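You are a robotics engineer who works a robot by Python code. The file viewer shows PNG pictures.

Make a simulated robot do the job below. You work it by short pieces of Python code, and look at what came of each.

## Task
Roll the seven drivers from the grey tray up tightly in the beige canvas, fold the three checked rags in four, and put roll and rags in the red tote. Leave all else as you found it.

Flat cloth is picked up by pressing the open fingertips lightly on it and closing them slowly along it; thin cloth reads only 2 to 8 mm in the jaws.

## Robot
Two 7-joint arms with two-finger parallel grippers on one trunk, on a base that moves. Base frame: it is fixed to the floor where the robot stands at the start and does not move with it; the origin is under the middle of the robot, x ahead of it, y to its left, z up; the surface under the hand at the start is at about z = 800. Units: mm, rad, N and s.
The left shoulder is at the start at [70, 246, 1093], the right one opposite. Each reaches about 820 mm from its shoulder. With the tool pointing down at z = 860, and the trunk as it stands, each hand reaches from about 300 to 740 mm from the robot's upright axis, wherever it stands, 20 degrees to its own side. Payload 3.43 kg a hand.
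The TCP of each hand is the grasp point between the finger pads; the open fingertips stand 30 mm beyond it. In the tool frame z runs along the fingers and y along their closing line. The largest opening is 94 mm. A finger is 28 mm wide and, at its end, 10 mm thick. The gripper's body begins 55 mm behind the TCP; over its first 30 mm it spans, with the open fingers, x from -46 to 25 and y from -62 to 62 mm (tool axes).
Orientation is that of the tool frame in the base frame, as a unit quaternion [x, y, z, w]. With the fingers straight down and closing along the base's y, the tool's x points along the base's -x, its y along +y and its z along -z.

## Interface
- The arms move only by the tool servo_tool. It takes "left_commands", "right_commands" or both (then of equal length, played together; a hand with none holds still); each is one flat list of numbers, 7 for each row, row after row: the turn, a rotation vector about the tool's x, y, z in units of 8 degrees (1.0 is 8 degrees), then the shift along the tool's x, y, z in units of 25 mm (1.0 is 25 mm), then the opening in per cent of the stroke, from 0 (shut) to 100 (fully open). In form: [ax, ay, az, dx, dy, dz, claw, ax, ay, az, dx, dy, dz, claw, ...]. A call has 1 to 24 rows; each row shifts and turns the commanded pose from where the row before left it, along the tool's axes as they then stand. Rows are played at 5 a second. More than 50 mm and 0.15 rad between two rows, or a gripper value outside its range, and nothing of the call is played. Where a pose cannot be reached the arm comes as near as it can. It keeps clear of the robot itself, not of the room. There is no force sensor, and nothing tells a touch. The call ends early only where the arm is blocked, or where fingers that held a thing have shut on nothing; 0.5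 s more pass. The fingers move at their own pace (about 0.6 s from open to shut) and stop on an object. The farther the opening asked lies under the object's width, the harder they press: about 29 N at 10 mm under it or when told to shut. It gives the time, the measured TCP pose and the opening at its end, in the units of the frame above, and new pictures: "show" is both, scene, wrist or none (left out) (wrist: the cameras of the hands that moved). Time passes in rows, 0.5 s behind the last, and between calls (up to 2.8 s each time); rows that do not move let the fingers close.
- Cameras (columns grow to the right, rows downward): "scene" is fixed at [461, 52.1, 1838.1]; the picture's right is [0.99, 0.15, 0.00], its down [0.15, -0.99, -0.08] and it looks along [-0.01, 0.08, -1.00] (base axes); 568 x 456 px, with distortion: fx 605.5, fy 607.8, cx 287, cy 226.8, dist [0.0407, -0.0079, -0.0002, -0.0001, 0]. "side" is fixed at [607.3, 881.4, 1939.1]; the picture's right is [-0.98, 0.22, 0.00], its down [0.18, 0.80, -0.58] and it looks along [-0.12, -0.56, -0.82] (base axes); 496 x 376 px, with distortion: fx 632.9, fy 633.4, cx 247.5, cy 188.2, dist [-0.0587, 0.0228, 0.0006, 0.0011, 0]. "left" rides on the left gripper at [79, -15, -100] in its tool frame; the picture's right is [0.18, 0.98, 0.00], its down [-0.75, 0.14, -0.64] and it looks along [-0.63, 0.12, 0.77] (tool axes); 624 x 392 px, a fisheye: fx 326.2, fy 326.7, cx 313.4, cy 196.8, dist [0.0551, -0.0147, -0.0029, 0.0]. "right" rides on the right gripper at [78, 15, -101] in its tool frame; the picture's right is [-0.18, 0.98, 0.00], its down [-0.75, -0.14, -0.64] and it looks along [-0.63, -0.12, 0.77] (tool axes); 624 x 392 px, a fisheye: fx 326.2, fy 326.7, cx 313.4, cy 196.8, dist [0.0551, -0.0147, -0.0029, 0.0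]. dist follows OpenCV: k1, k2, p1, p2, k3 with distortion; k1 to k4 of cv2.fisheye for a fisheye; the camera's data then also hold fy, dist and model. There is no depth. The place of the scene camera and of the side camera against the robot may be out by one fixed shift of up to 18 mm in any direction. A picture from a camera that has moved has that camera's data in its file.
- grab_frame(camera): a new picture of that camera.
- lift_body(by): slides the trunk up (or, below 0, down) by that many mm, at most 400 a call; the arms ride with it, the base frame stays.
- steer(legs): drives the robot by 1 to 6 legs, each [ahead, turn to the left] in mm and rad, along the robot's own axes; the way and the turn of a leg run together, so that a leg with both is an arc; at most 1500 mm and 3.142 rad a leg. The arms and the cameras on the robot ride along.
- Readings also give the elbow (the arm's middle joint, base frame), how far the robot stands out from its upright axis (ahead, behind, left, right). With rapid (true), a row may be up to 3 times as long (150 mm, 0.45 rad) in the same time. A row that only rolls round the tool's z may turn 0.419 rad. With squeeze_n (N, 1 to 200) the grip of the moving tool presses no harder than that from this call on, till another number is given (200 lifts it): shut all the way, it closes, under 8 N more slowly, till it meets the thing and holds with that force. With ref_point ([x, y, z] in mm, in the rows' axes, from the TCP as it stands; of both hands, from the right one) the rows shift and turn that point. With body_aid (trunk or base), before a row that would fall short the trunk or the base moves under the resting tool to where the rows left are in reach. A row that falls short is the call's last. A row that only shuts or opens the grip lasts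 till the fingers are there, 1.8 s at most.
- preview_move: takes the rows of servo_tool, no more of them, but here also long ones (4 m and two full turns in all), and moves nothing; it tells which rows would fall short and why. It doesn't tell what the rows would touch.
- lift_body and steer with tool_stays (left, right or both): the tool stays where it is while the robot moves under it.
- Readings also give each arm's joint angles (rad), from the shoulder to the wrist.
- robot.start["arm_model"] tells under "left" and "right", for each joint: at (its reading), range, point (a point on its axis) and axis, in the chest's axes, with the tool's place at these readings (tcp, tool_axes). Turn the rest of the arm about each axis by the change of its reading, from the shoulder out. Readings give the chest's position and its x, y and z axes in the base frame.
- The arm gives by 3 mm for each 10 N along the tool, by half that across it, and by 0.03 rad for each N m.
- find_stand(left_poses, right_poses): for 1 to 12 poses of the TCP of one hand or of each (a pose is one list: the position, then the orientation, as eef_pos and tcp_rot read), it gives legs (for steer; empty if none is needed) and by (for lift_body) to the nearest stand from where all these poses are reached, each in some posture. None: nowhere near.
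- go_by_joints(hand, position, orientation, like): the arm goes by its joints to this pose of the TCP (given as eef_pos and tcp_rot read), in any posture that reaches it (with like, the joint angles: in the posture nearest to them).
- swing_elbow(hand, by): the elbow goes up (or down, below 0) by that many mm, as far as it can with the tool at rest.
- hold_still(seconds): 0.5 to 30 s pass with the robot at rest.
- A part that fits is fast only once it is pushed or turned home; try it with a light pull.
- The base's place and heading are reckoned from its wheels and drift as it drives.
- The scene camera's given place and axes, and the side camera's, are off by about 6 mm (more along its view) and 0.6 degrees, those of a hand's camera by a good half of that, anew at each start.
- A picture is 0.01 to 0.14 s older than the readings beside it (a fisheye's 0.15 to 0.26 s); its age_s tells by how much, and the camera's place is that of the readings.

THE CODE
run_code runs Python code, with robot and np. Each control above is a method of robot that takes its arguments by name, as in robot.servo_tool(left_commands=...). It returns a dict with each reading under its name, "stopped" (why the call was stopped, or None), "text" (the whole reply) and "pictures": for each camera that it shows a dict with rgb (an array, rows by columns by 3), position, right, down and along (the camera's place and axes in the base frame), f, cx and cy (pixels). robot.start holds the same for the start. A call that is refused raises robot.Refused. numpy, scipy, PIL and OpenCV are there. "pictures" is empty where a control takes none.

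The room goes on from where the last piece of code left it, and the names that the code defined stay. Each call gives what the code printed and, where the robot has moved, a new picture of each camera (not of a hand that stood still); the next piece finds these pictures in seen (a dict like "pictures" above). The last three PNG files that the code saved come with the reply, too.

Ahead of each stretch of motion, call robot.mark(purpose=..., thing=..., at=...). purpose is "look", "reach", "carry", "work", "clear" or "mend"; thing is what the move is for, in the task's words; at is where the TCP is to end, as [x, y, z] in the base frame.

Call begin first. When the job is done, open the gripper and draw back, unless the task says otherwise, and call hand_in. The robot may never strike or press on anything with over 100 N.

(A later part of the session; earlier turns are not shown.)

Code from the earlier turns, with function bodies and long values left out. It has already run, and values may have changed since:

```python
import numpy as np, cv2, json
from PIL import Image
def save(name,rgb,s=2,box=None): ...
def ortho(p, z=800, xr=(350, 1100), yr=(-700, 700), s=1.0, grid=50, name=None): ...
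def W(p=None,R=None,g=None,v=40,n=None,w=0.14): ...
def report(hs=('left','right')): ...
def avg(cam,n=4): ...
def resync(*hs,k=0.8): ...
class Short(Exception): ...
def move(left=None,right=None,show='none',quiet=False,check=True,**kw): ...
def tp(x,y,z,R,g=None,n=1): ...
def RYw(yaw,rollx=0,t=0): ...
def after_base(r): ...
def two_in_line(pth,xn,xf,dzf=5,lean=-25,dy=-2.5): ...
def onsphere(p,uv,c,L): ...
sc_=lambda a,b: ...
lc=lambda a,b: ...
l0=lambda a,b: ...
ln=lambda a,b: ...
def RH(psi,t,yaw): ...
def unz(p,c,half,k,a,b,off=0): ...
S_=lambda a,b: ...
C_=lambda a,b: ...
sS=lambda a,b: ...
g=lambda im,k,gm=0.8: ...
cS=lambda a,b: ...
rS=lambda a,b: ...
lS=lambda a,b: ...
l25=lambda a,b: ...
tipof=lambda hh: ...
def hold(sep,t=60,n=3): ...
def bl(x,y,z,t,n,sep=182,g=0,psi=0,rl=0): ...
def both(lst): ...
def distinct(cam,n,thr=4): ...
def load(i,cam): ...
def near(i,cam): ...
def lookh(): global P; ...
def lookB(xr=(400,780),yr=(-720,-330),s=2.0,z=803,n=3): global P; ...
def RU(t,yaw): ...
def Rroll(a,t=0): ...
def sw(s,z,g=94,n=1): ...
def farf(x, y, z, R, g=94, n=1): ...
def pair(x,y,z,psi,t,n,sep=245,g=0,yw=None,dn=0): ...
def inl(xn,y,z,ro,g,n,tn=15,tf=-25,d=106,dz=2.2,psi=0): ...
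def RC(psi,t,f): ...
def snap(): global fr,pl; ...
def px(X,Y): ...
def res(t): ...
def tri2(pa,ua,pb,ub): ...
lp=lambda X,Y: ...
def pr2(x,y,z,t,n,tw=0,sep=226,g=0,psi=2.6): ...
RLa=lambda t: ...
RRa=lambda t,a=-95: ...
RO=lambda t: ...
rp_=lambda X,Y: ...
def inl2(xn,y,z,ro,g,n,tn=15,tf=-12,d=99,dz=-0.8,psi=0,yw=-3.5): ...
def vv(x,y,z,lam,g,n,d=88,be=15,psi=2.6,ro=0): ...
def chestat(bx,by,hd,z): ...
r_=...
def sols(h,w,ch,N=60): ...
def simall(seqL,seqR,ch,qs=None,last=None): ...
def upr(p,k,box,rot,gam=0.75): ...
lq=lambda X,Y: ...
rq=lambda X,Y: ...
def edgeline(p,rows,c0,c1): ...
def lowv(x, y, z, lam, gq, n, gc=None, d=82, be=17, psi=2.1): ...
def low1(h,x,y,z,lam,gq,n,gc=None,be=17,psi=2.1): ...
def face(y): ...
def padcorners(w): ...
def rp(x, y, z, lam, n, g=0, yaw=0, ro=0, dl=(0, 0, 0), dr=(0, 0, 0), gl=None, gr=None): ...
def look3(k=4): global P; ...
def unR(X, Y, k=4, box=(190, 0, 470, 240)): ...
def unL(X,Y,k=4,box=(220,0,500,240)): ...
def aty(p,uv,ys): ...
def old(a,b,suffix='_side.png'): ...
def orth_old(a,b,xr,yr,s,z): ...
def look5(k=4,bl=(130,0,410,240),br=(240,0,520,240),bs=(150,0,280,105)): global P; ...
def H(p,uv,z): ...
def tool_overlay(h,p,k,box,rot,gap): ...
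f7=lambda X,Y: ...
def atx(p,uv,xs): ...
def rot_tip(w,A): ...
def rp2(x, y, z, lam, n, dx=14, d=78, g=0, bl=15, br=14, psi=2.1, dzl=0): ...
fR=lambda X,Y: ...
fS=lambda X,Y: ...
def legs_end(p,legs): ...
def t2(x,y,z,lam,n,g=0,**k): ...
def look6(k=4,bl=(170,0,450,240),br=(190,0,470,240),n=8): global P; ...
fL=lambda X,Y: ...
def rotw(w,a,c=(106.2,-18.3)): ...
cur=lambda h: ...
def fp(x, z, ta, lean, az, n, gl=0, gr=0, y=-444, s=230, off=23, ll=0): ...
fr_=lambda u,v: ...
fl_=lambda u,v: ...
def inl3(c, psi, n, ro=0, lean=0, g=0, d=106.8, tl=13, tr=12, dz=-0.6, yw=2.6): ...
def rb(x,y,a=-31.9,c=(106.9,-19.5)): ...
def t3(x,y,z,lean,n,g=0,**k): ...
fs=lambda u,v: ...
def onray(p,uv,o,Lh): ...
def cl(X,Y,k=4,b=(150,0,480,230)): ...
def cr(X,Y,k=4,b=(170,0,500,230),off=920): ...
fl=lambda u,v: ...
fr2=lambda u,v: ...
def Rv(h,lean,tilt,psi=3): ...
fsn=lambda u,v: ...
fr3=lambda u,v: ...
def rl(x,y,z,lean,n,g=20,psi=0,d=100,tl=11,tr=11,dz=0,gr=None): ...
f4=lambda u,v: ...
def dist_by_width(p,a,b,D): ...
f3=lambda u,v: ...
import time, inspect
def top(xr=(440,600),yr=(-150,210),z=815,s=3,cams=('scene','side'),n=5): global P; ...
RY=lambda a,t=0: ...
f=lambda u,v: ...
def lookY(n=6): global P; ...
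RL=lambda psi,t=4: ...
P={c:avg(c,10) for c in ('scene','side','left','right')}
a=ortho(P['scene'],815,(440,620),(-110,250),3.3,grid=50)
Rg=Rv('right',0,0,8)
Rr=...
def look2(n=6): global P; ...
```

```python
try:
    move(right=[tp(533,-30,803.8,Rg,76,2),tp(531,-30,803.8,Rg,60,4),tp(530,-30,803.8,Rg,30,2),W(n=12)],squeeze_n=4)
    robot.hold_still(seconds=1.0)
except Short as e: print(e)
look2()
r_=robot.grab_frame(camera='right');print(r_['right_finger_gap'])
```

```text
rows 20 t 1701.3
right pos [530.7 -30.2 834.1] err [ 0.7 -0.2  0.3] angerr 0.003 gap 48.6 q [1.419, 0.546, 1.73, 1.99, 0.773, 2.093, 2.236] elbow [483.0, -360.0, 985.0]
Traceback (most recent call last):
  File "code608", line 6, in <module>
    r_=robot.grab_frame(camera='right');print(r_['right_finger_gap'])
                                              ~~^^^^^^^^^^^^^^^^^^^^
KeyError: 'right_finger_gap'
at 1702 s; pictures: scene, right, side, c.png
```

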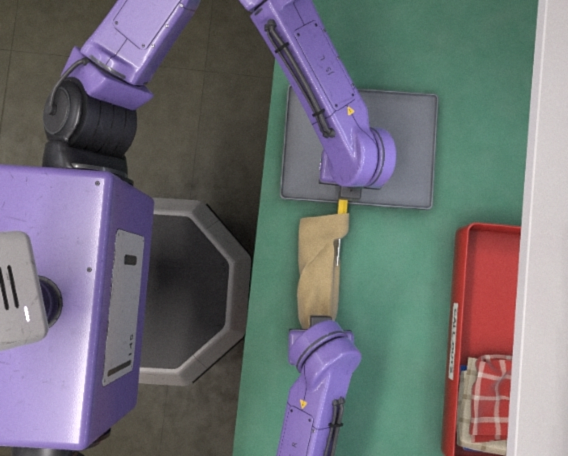

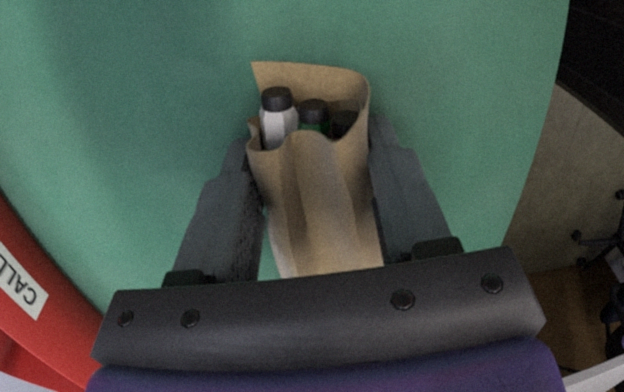

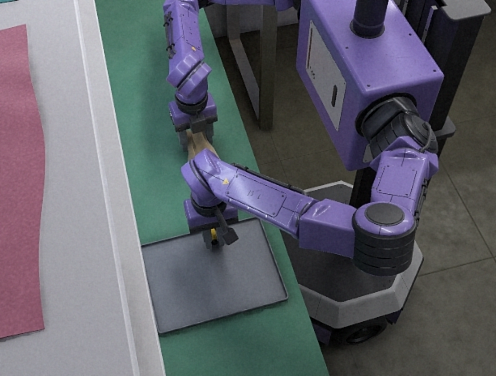

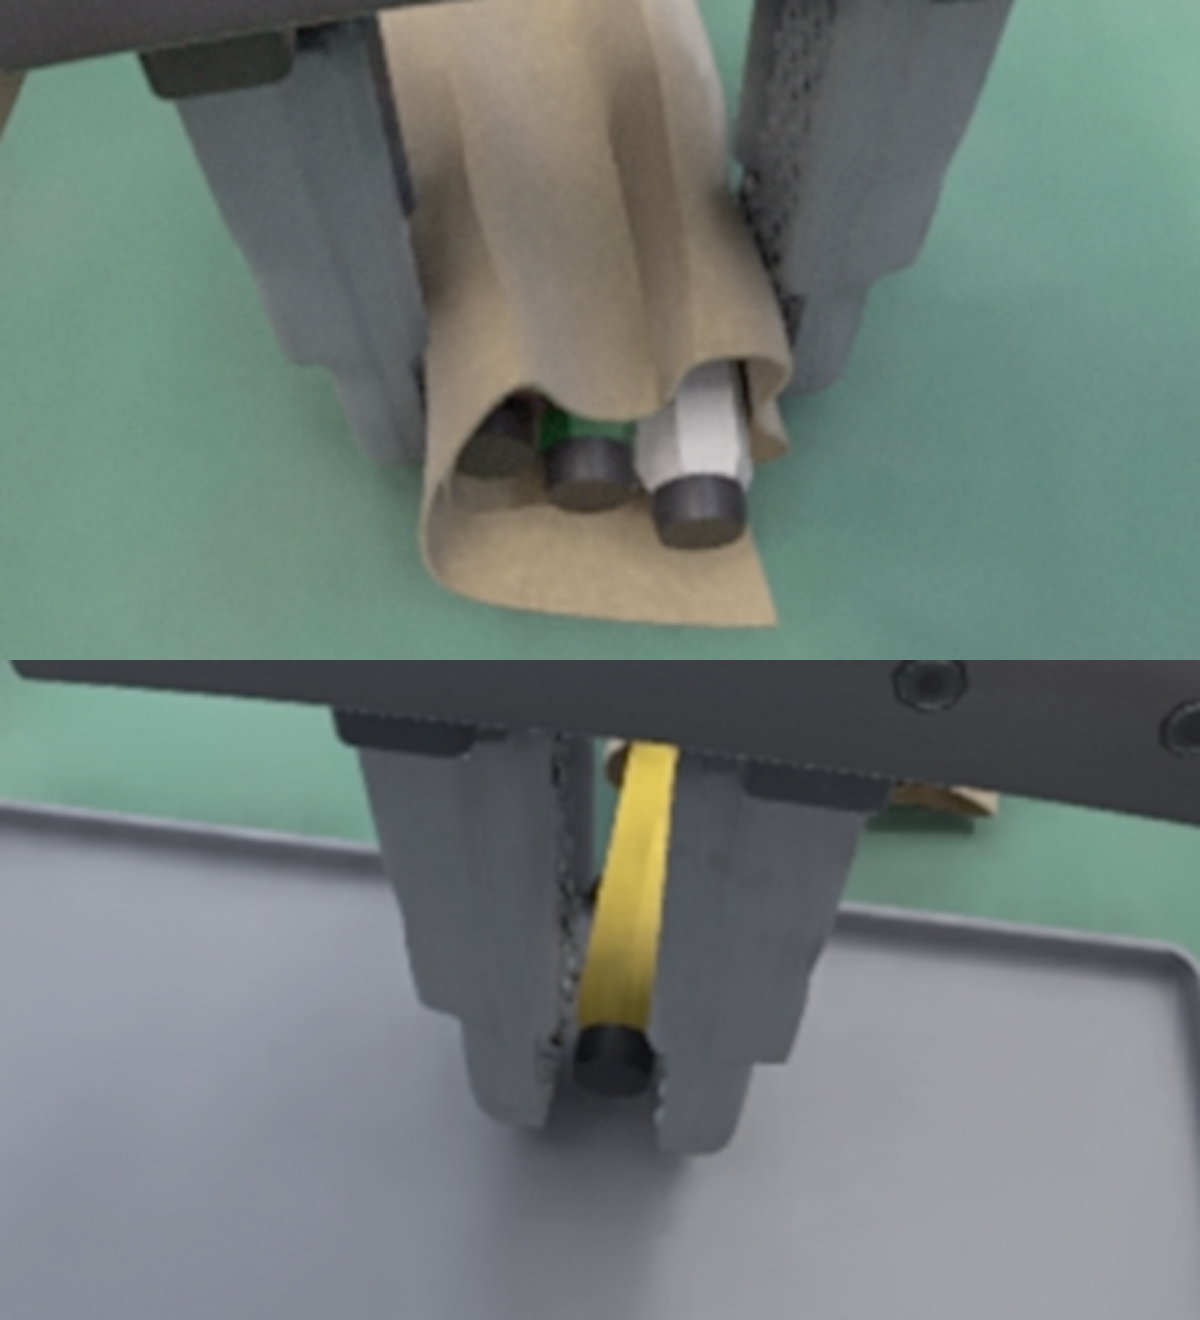

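```python
try:
    move(left=[tp(537,263,818.5,RL(2.5,-2.5),0,7)],squeeze_n=15)
except Short as e: print(e)
report(['right'])
look2()
Image.fromarray(ortho(P['scene'],815,(440,620),(-110,250),3.3,grid=50)).save('a.png')
```

```text
rows 7 t 1704.2
left pos [536.  261.9 848.4] err [-1.1  0.2 -0.1] angerr 0.005 gap 15.4 q [2.255, 1.004, 0.864, 2.087, -0.86, -1.606, -0.204] elbow [297.0, 477.0, 1116.0]
right pos [530.8 -30.  834.2] err [0.8 0.  0.4] angerr 0.003 gap 48.6 q [1.419, 0.546, 1.73, 1.99, 0.773, 2.093, 2.236] elbow [483.0, -360.0, 985.0]
at 1704 s; pictures: scene, left, side, c.png, a.png
```

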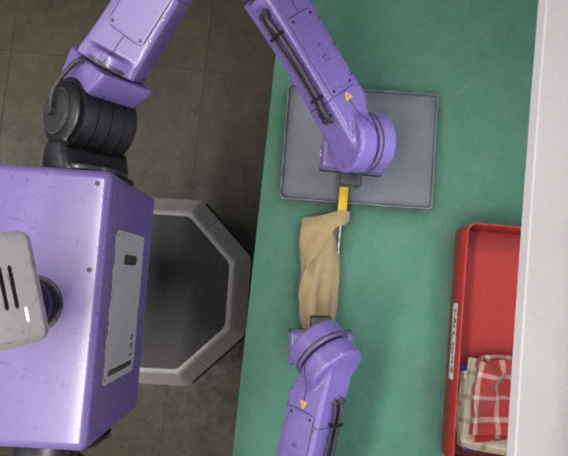

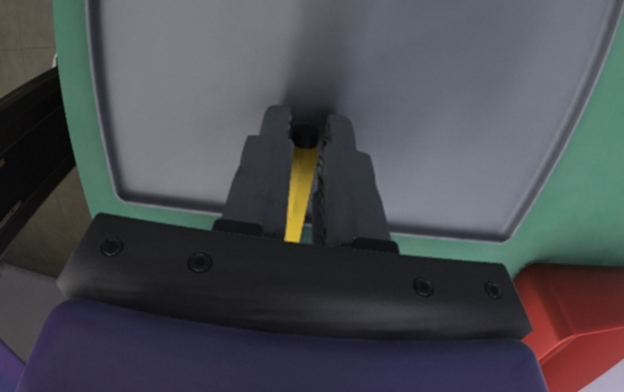

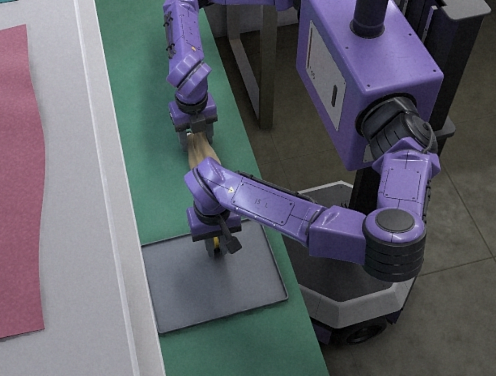

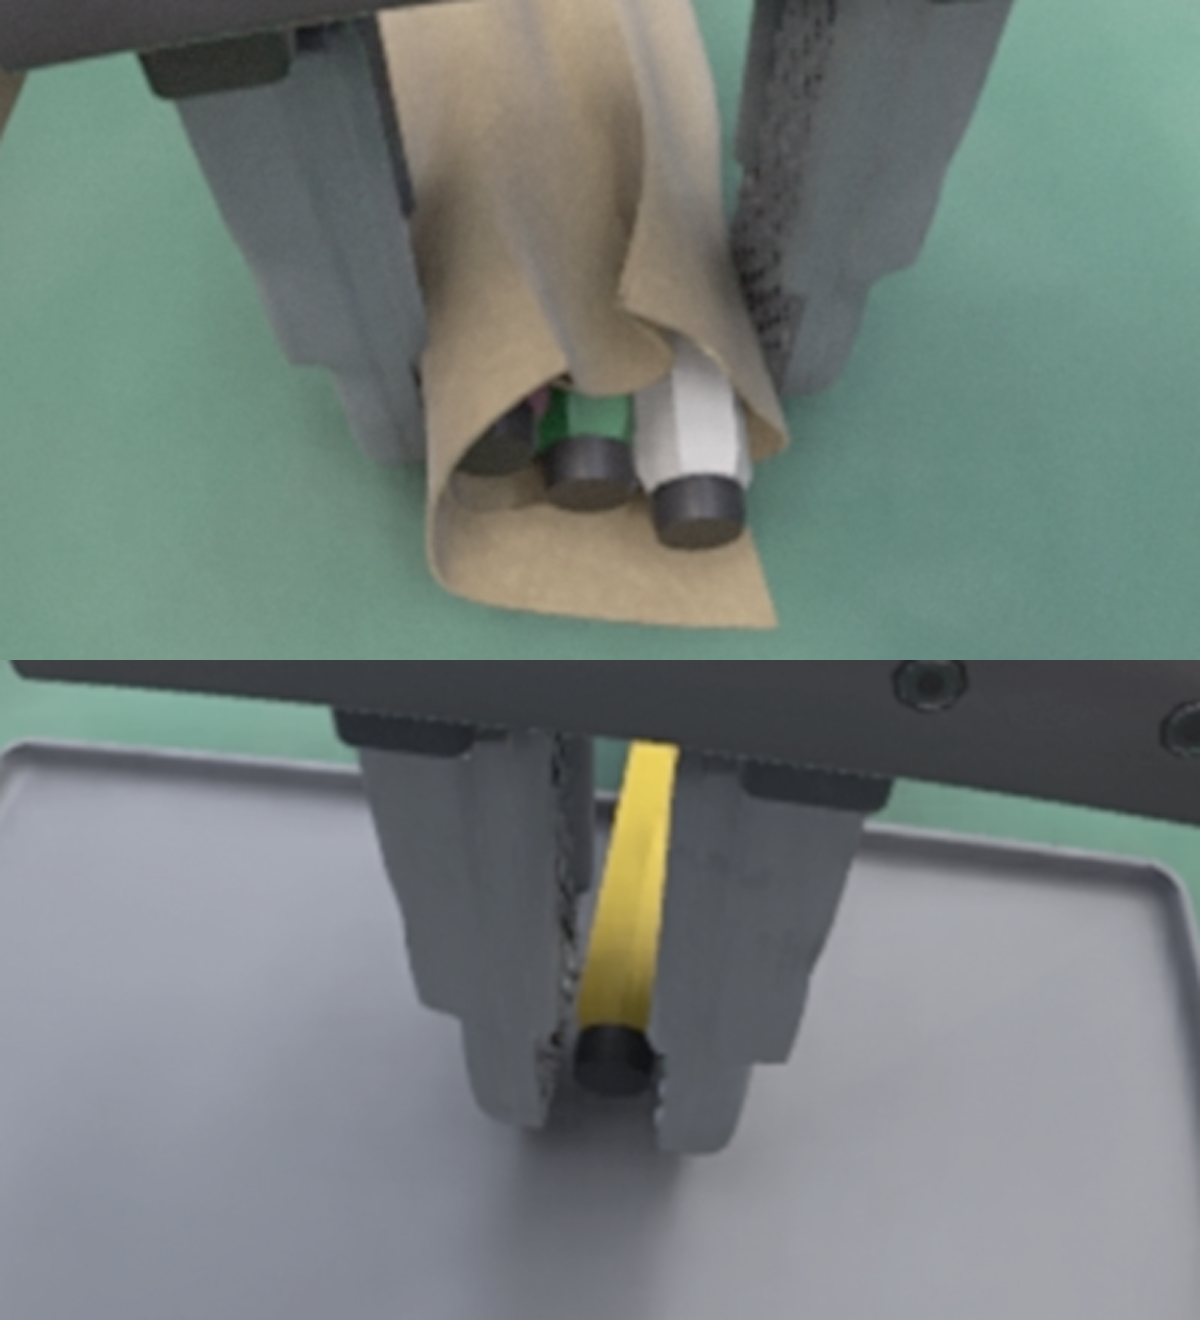

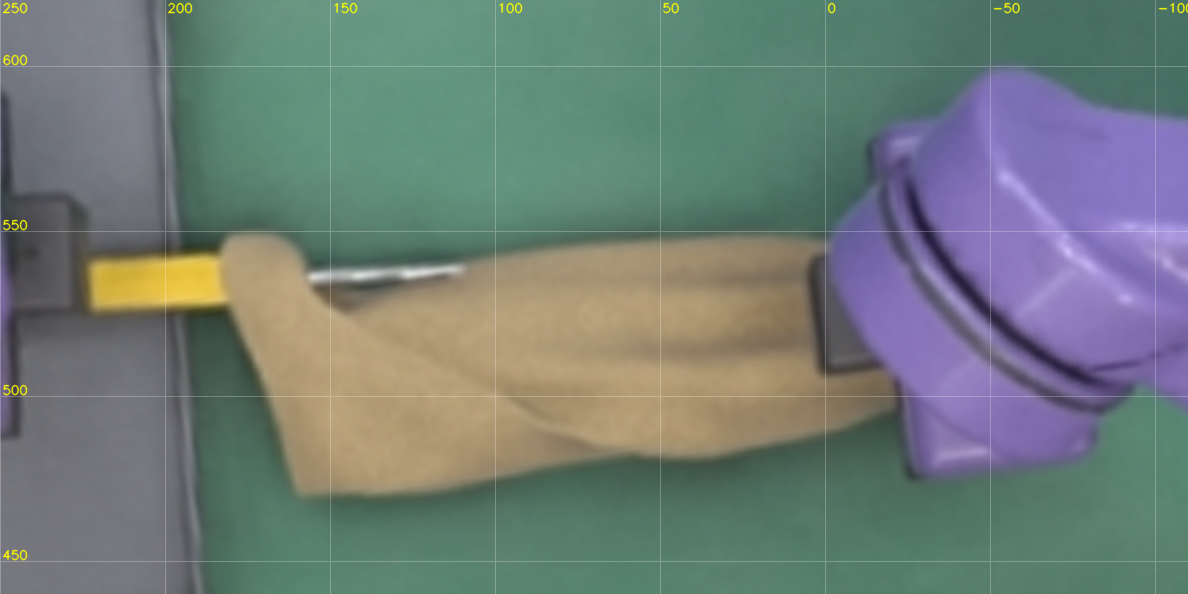

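```python
try:
    move(left=[tp(535.5,292,820,RL(2.5,-2.5),0,6),tp(545,300,826,RL(2.5,4),0,3),tp(572,262,838,RL(2.5,24),0,4),tp(580,218,836,RL(2.5,40),0,4)],squeeze_n=15)
except Short as e: print(e)
look2()
Image.fromarray(ortho(P['scene'],815,(440,620),(-110,250),3.3,grid=50)).save('a.png')
```

```text
rows 17 t 1708.4
left pos [579.  237.3 858. ] err [-0.2  0.  -1. ] angerr 0.006 gap 15.4 q [2.011, 1.176, 1.014, 1.852, -0.438, -1.257, -0.887] elbow [275.0, 501.0, 1062.0]
at 1711 s; pictures: scene, right, left, side, c.png, a.png
```

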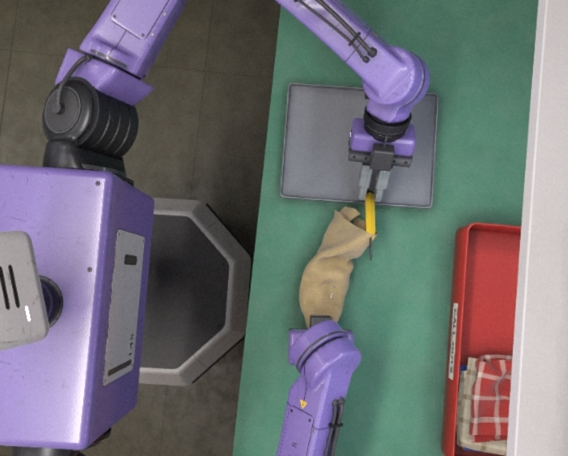

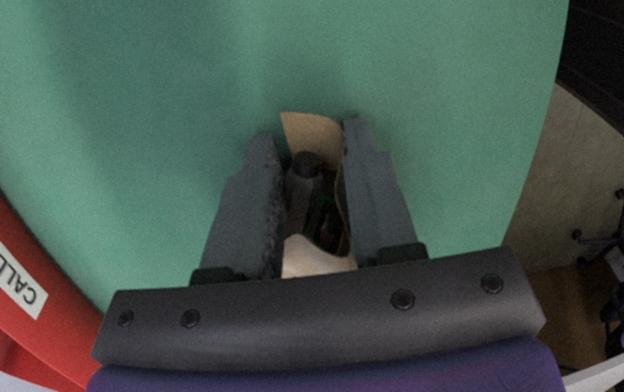

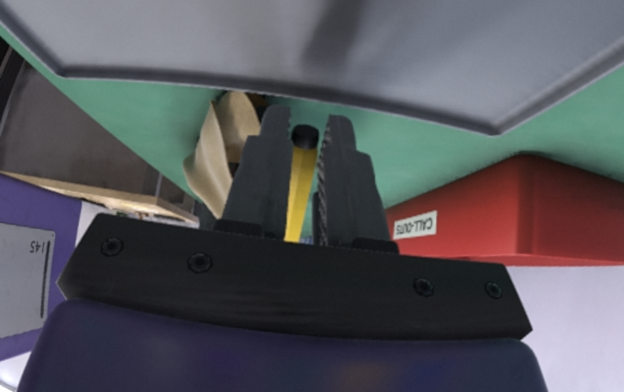

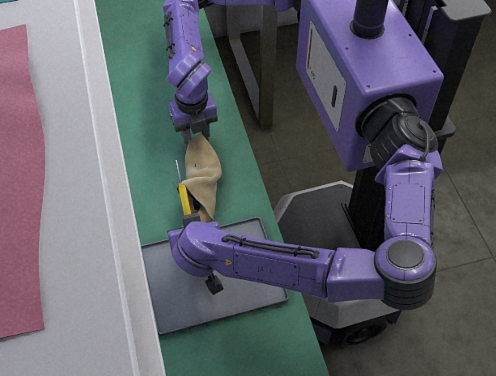

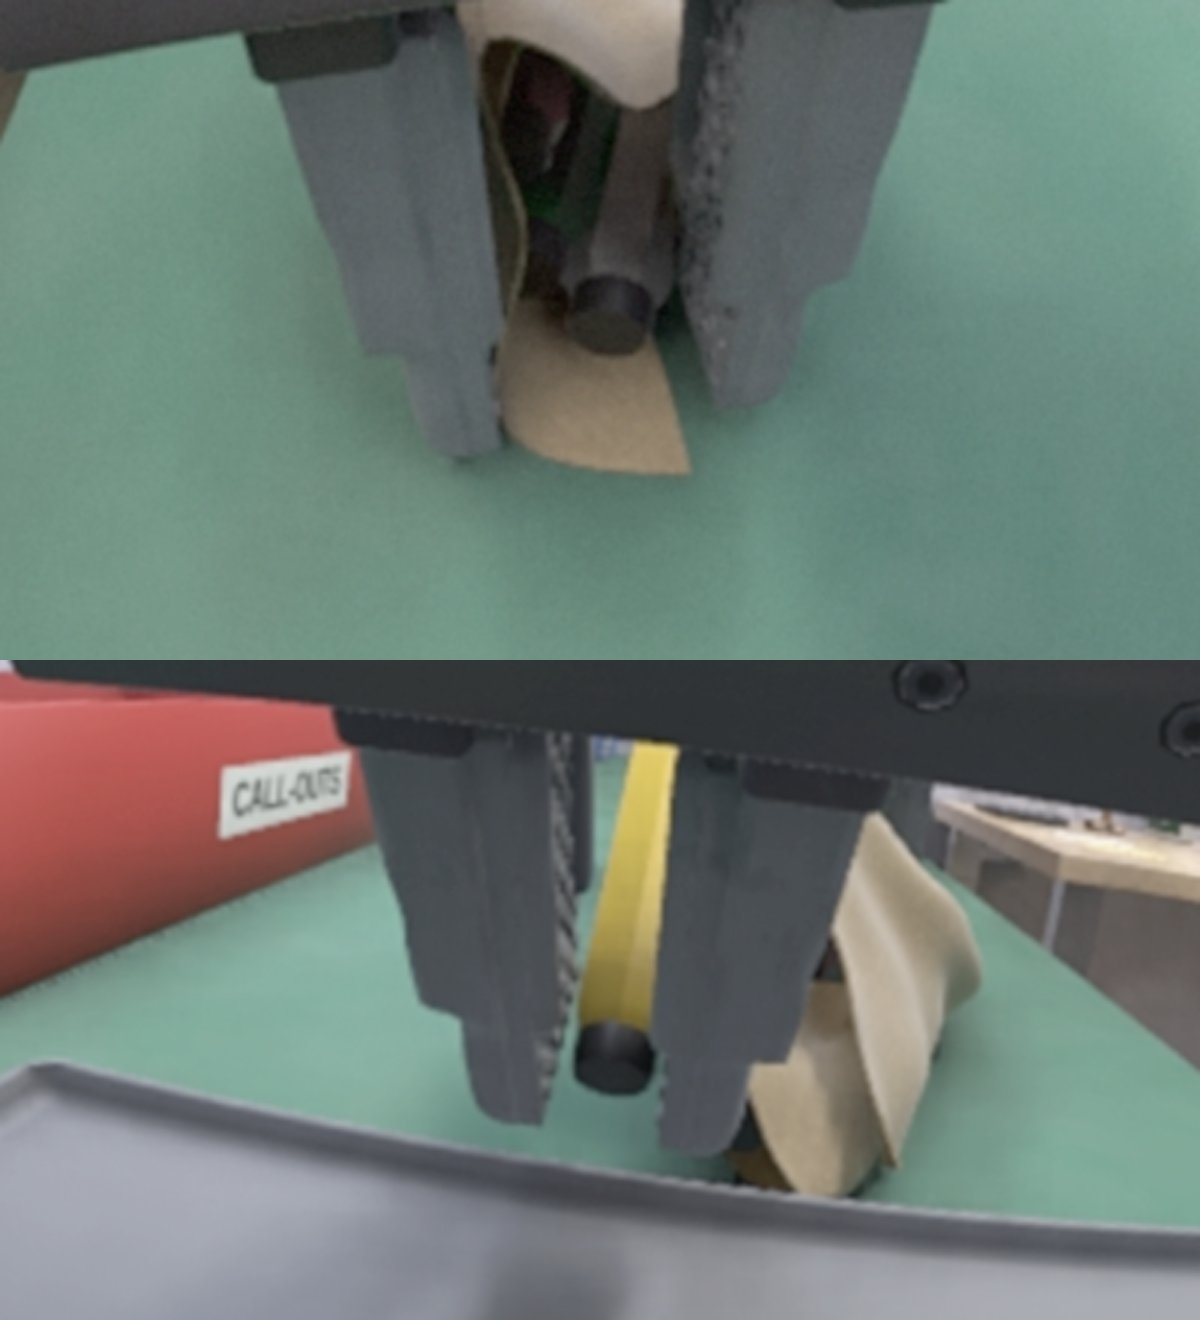

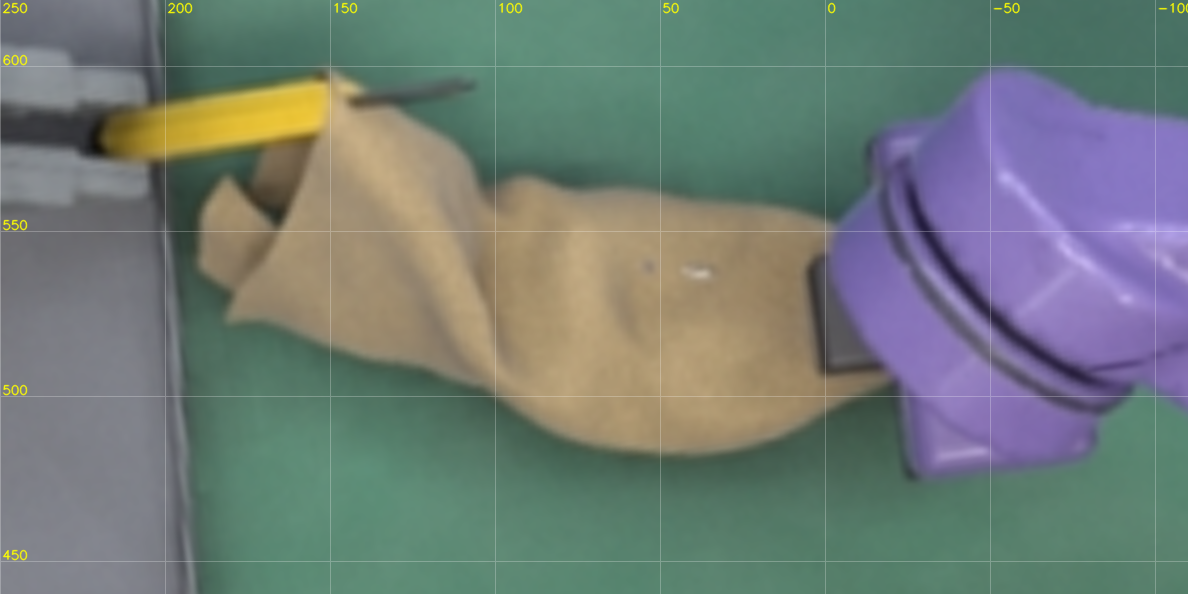

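```python
try:
    move(left=[tp(574,238,830,RL(2.5,22),0,4),tp(564,262,822,RL(2.5,0),0,5),tp(562,300,826,RL(2.5,-4),0,6),tp(559,352,832,RL(2.5,-4),0,7)],squeeze_n=15)
except Short as e: print(e)
report(['right'])
P={c:avg(c,6) for c in ('scene','side','left','right')}
Image.fromarray(np.vstack([ortho(P[c],815,(440,620),(-110,280),3,grid=50) for c in ('scene','side')])).save('a.png')
```

```text
STOPPED stopped in row 18 (right hand): the held thing left the tool; the commanded pose is now the measured one
t: 1715.1
left_eef_pos: [560.4, 312.2, 856.7]
left_tcp_rot: [0.692, 0.721, 0.022, -0.025]
left_finger_gap: 15.4
left_joint angles: [2.306, 1.026, 0.794, 1.963, -0.834, -1.649, -0.351]
left_elbow: [287.0, 481.0, 1117.0]
right_eef_pos: [530.8, -29.9, 834.0]
right_tcp_rot: [0.754, -0.657, -0.002, 0.0]
right_finger_gap: 29.8
right_joint angles: [1.417, 0.548, 1.731, 1.99, 0.775, 2.091, 2.236]
right_elbow: [483.0, -361.0, 984.0]
left joints allow a turn about the tool's z of: [2.793, -4.712]
trunk travel left (down, up): [-600.0, 240.0]
robot x, y, heading: [121.3, -19.3, 0.089]
stands out: [520.0, 270.0, 560.0, 440.0]
chest position: [121.4, -18.5, 1019.7]
chest axes: [[0.9962, 0.0867, -0.0001], [-0.0867, 0.9962, -0.0001], [0.0001, 0.0001, 1.0]]
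stopped in row 18 (right hand): the held thing left the tool; the commanded pose is now the measured one
stopped
right pos [530.8 -29.9 834. ] err [0.8 0.1 0.2] angerr 0.005 gap 29.8 q [1.417, 0.548, 1.731, 1.99, 0.775, 2.091, 2.236] elbow [483.0, -361.0, 984.0]
at 1723 s; pictures: scene, left, side, a.png
```

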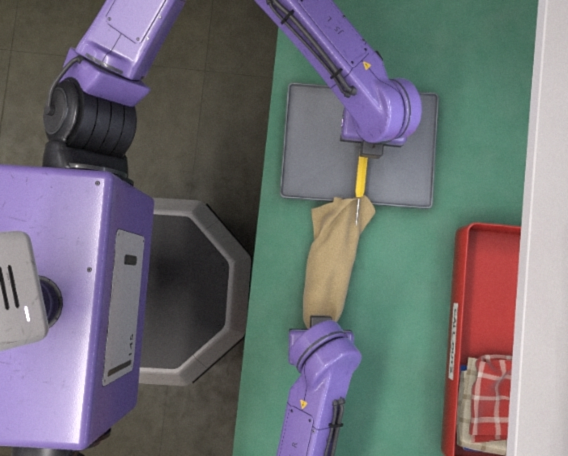

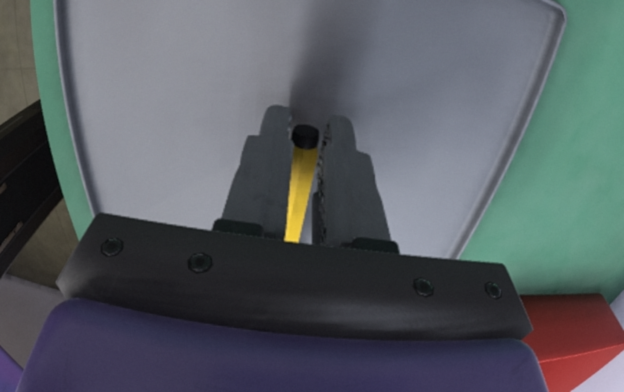

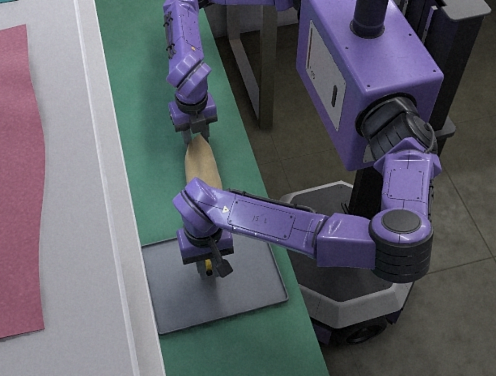

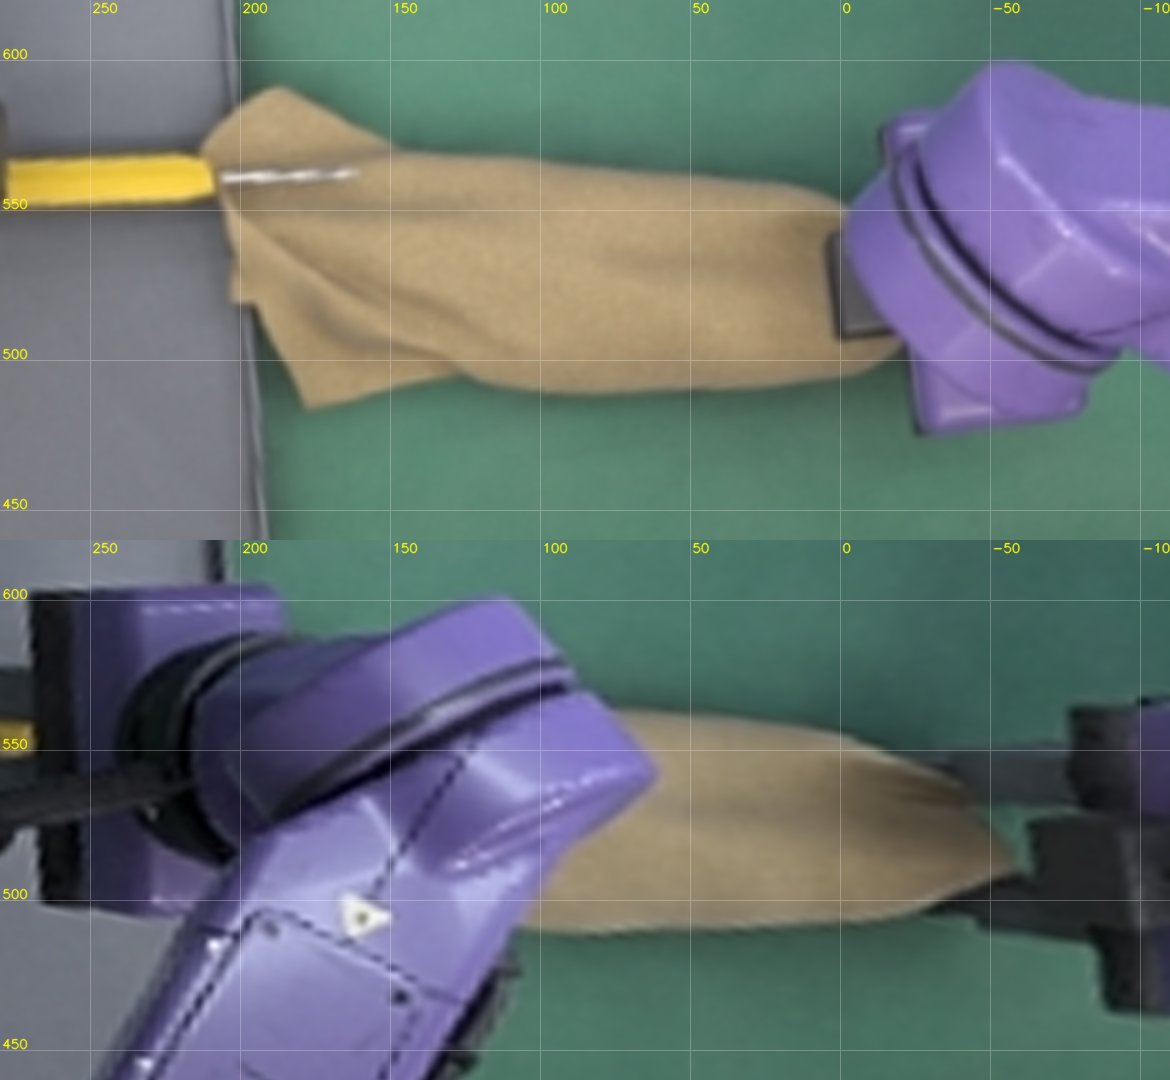

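```python
save('b.png',g(P['right']['rgb'],1,0.6)[::-1,::-1],4,(200,90,430,320))
save('c.png',P['scene']['rgb'],10,(320,175,400,245))
print(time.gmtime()[3:5])
```

```text
(16, 6)
at 1723 s; pictures: b.png, c.png
```

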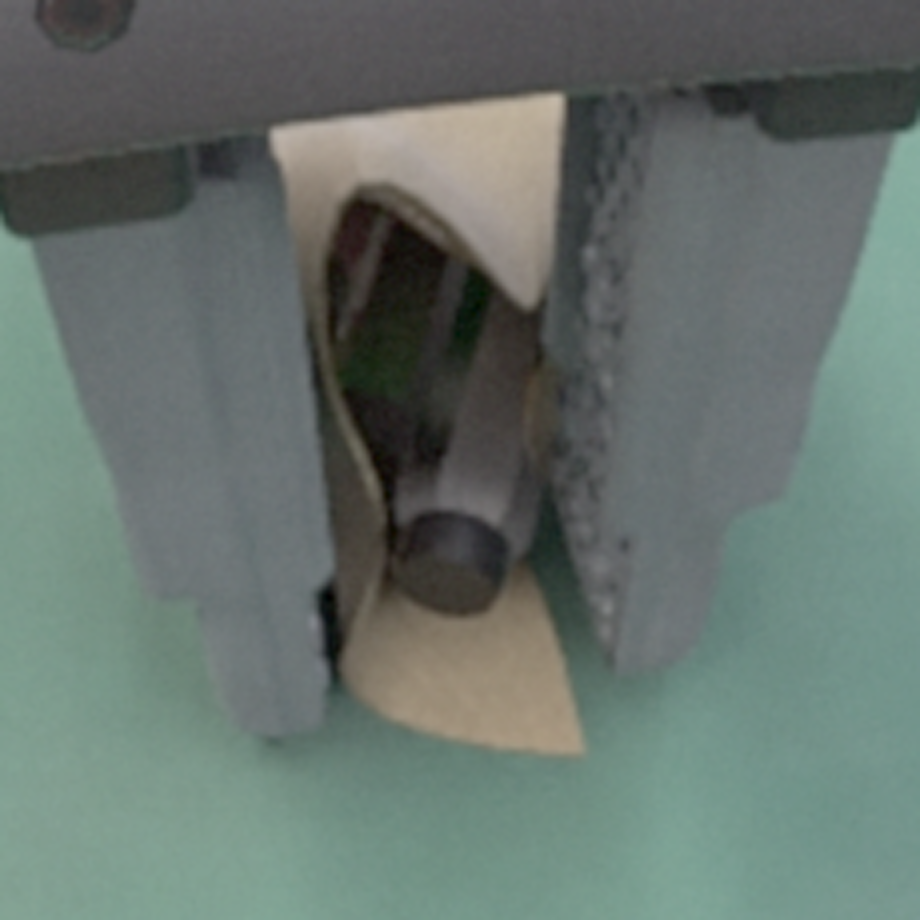

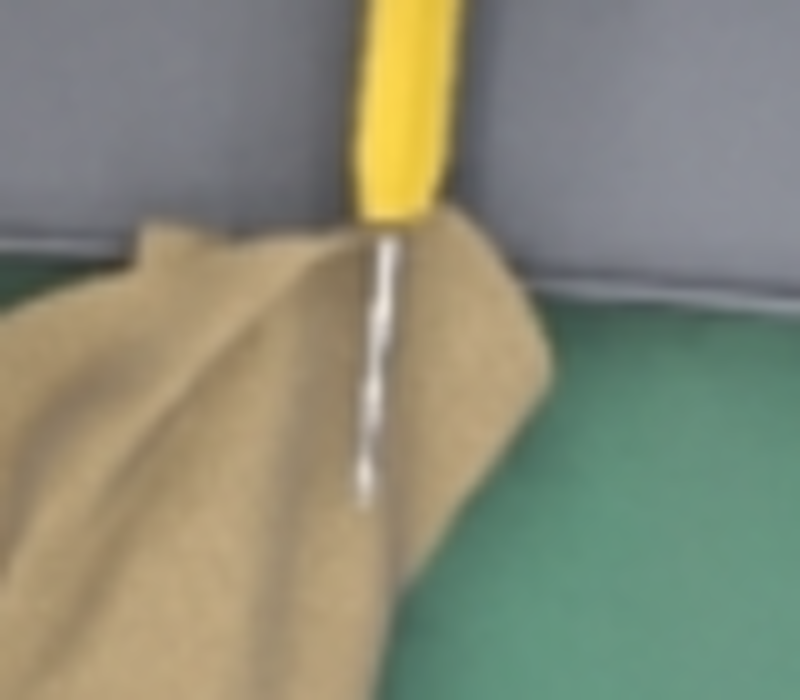

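```python
resync('left',k=1)
robot.mark(purpose='mend',thing='canvas edge caught on the yellow driver',at=[590,165,870])
Rr=[tp(531,-31,804,Rg,50,2),tp(531,-34,806,Rg,72,2),tp(533,-36,850,Rg,76,3),tp(560,20,872,RY(45),50,5),tp(590,110,865,RY(82),10,5),tp(594,158,842,RY(93),4,4)]
try:
    move(right=Rr,squeeze_n=200)
except Short as e: print(e)
resync('right',k=1)
P={c:avg(c,8) for c in ('scene','right')}
save('c.png',g(P['right']['rgb'],1,0.75)[::-1,::-1],4,(230,130,560,340))
Image.fromarray(g(ortho(P['right'],808,(470,620),(-60,260),4,grid=20),1,0.8)).save('b.png')
```

```text
rows 21 t 1728.5
right pos [595.9 157.1 872.4] err [ 1.9 -0.9  0.4] angerr 0.010 gap 3.8 q [1.689, -0.155, 1.548, 1.075, 1.068, 1.939, 0.644] elbow [484.0, -160.0, 1052.0]
at 1729 s; pictures: scene, right, side, c.png, b.png
```

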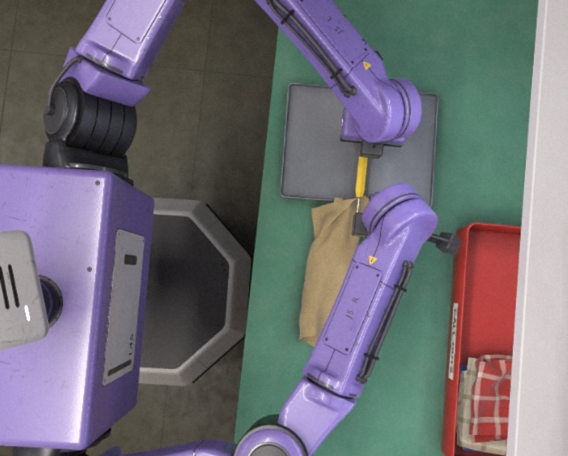

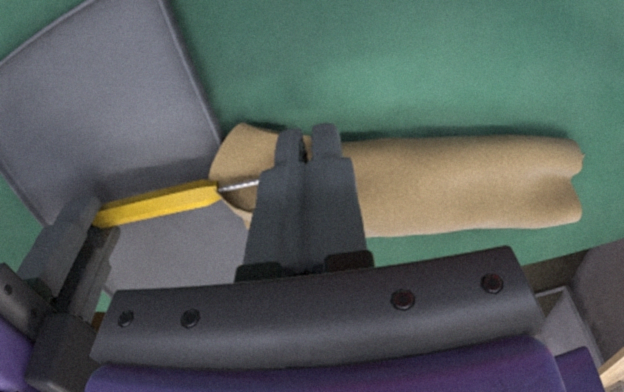

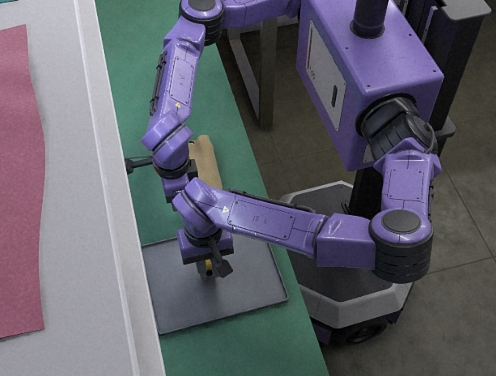

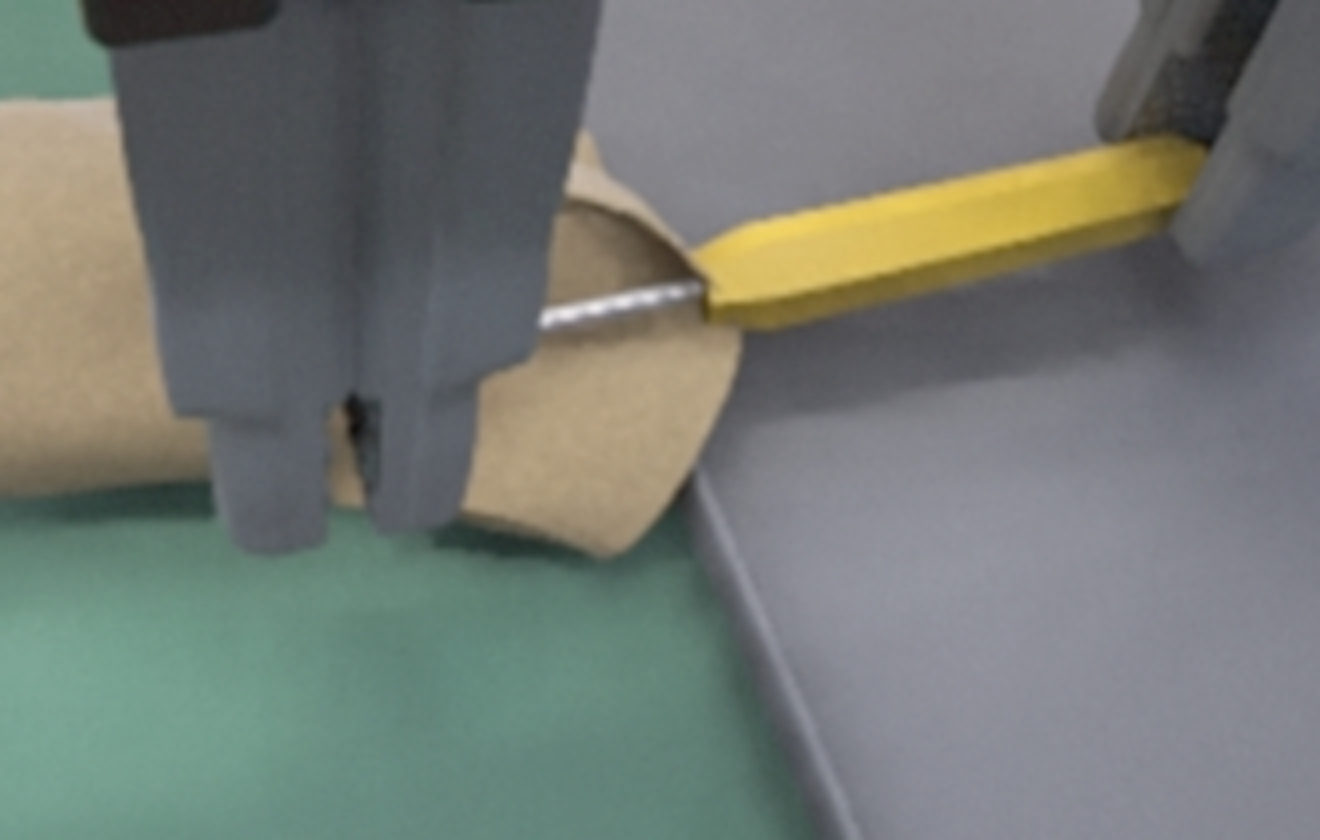

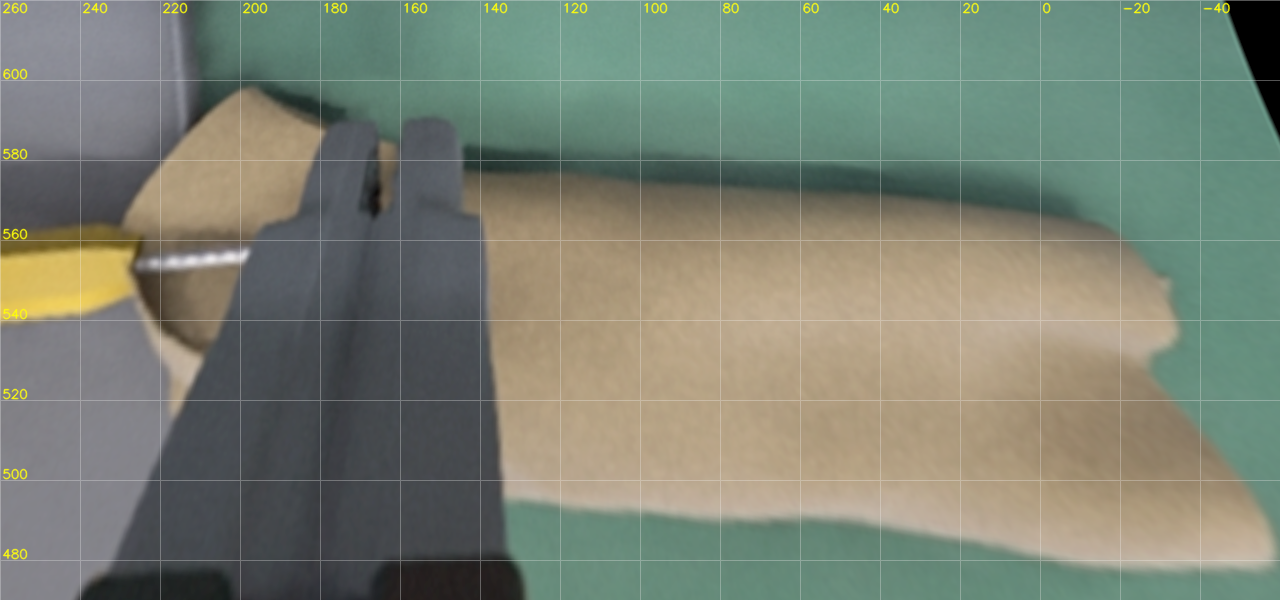

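```python
Rr=[tp(586,178,820,RY(93),4,3),tp(585,181,808,RY(93),4,2),tp(585,181,800.5,RY(93),4,3)]
try:
    move(right=Rr,squeeze_n=200)
    p_=tipof('left');print(p_)
    move(left=[tp(p_[0]-2,p_[1]+22,p_[2]+3,RL(2.5,-4),0,8)],squeeze_n=20)
except Short as e: print(e)
report(['right'])
P={c:avg(c,6) for c in ('scene','right')}
save('c.png',g(P['right']['rgb'],1,0.75)[::-1,::-1],4,(230,110,560,320))
```

```text
rows 8 t 1730.5
right pos [584.9 181.5 831.5] err [-0.1  0.5  1. ] angerr 0.004 gap 3.8 q [1.613, -0.239, 1.52, 1.011, 1.04, 1.866, 0.688] elbow [477.0, -137.1, 1030.0]
[560.17056952 314.43302467 826.66924561]
rows 8 t 1732.9
left pos [558.2 334.6 859.7] err [-0.1  0.3  0.1] angerr 0.002 gap 15.2 q [2.334, 1.08, 0.77, 1.953, -0.838, -1.682, -0.389] elbow [274.0, 489.0, 1111.0]
right pos [584.8 181.5 831.5] err [-0.2  0.5  1. ] angerr 0.005 gap 3.8 q [1.613, -0.239, 1.52, 1.011, 1.04, 1.866, 0.688] elbow [477.0, -137.1, 1030.0]
at 1737 s; pictures: scene, right, left, side, c.png
```

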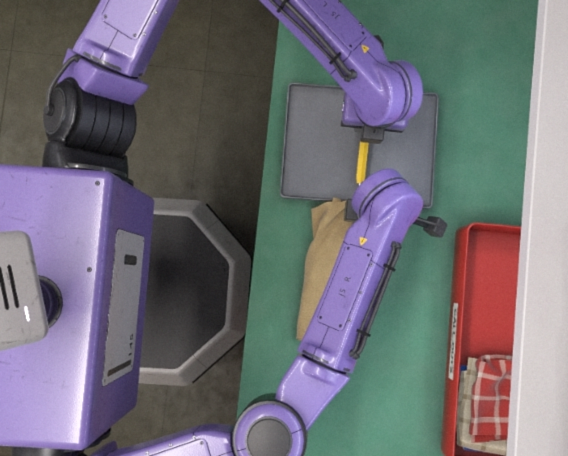

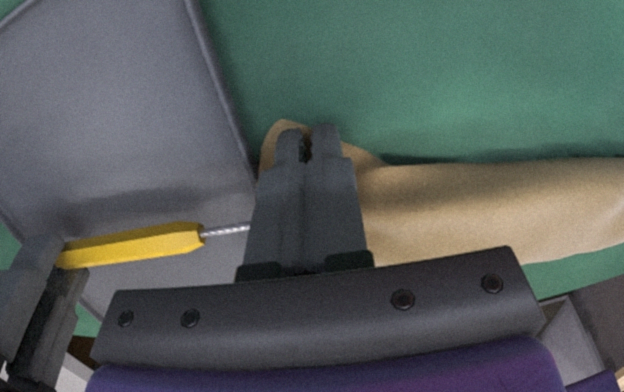

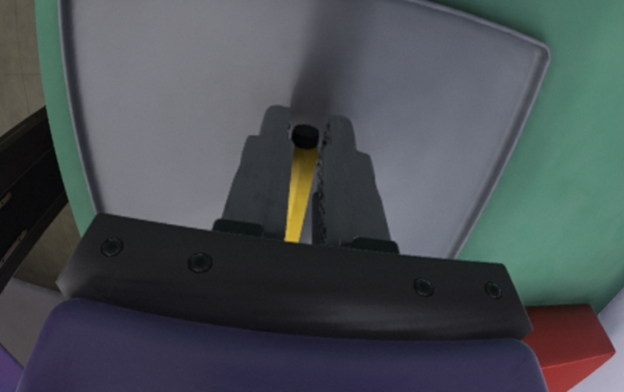

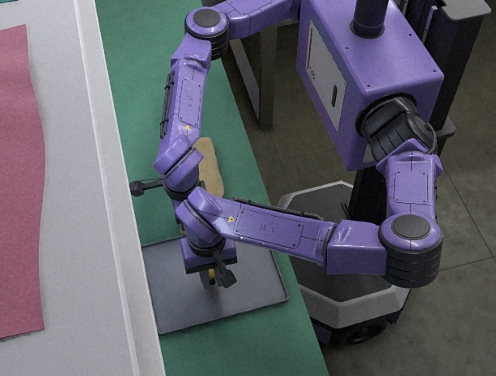

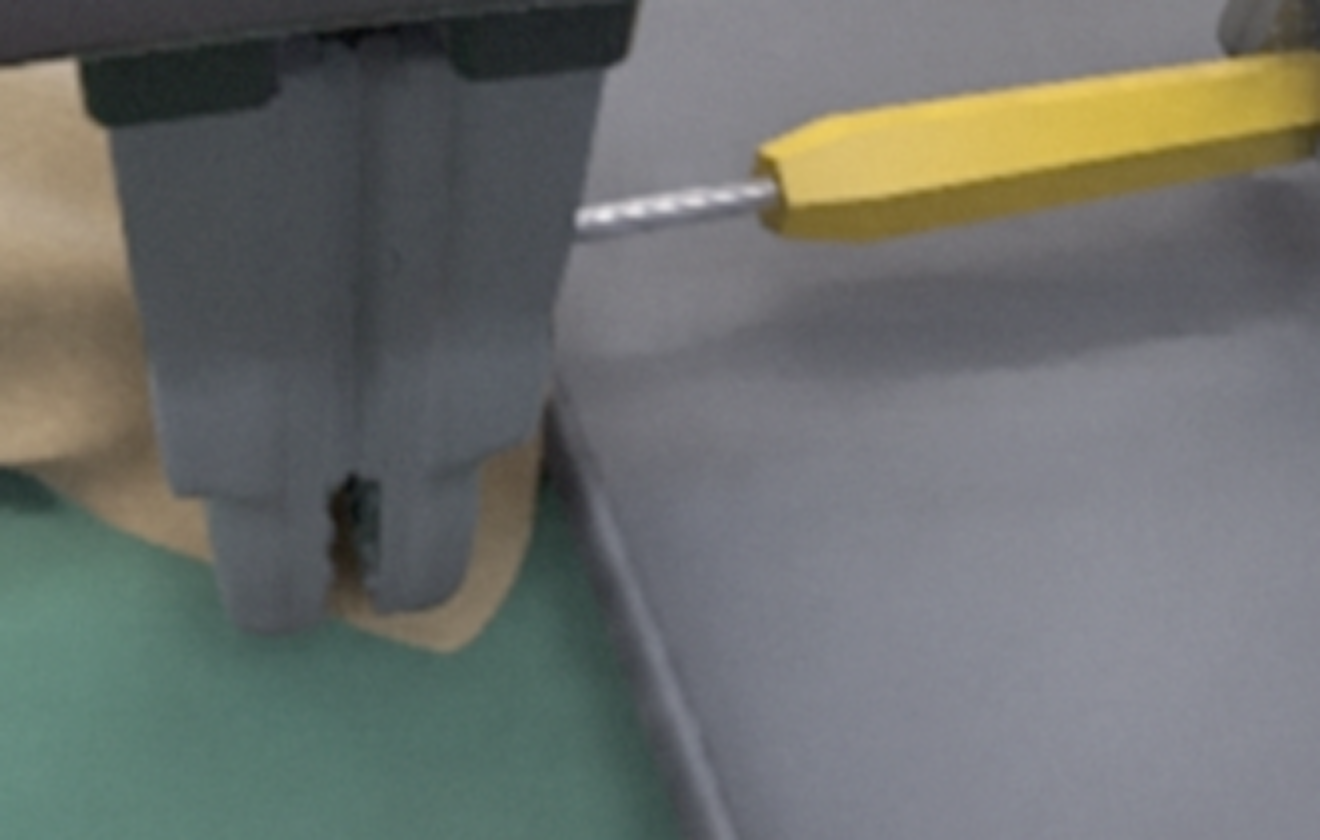

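```python
try:
    move(left=[tp(556,382,833,RL(2.5,-4),0,7)],squeeze_n=15)
    move(right=[tp(586,180,812,RY(93),4,2),tp(594,150,850,RY(93),40,3),tp(600,85,875,RY(93),94,4)],squeeze_n=200)
except Short as e: print(e)
resync('right','left',k=1)
P={c:avg(c,6) for c in ('scene','side','right')}
save('c.png',g(P['right']['rgb'],1,0.75)[::-1,::-1],3,(100,130,520,330))
Image.fromarray(np.vstack([ortho(P[c],815,(440,620),(-110,280),3,grid=50) for c in ('scene','right')])).save('a.png')
```

```text
rows 7 t 1742.4
left pos [555.7 379.7 862.7] err [-0.4 -0.2 -0.2] angerr 0.002 gap 15.2 q [2.377, 1.176, 0.733, 1.909, -0.848, -1.745, -0.48] elbow [252.0, 501.0, 1098.0]
rows 9 t 1745.3
right pos [599.4  85.6 905.1] err [-0.6  0.6  0.1] angerr 0.010 gap 93.6 q [1.752, 0.11, 1.569, 1.372, 1.093, 1.976, 0.649] elbow [498.0, -235.0, 1072.0]
at 1745 s; pictures: scene, right, left, side, c.png, a.png
```

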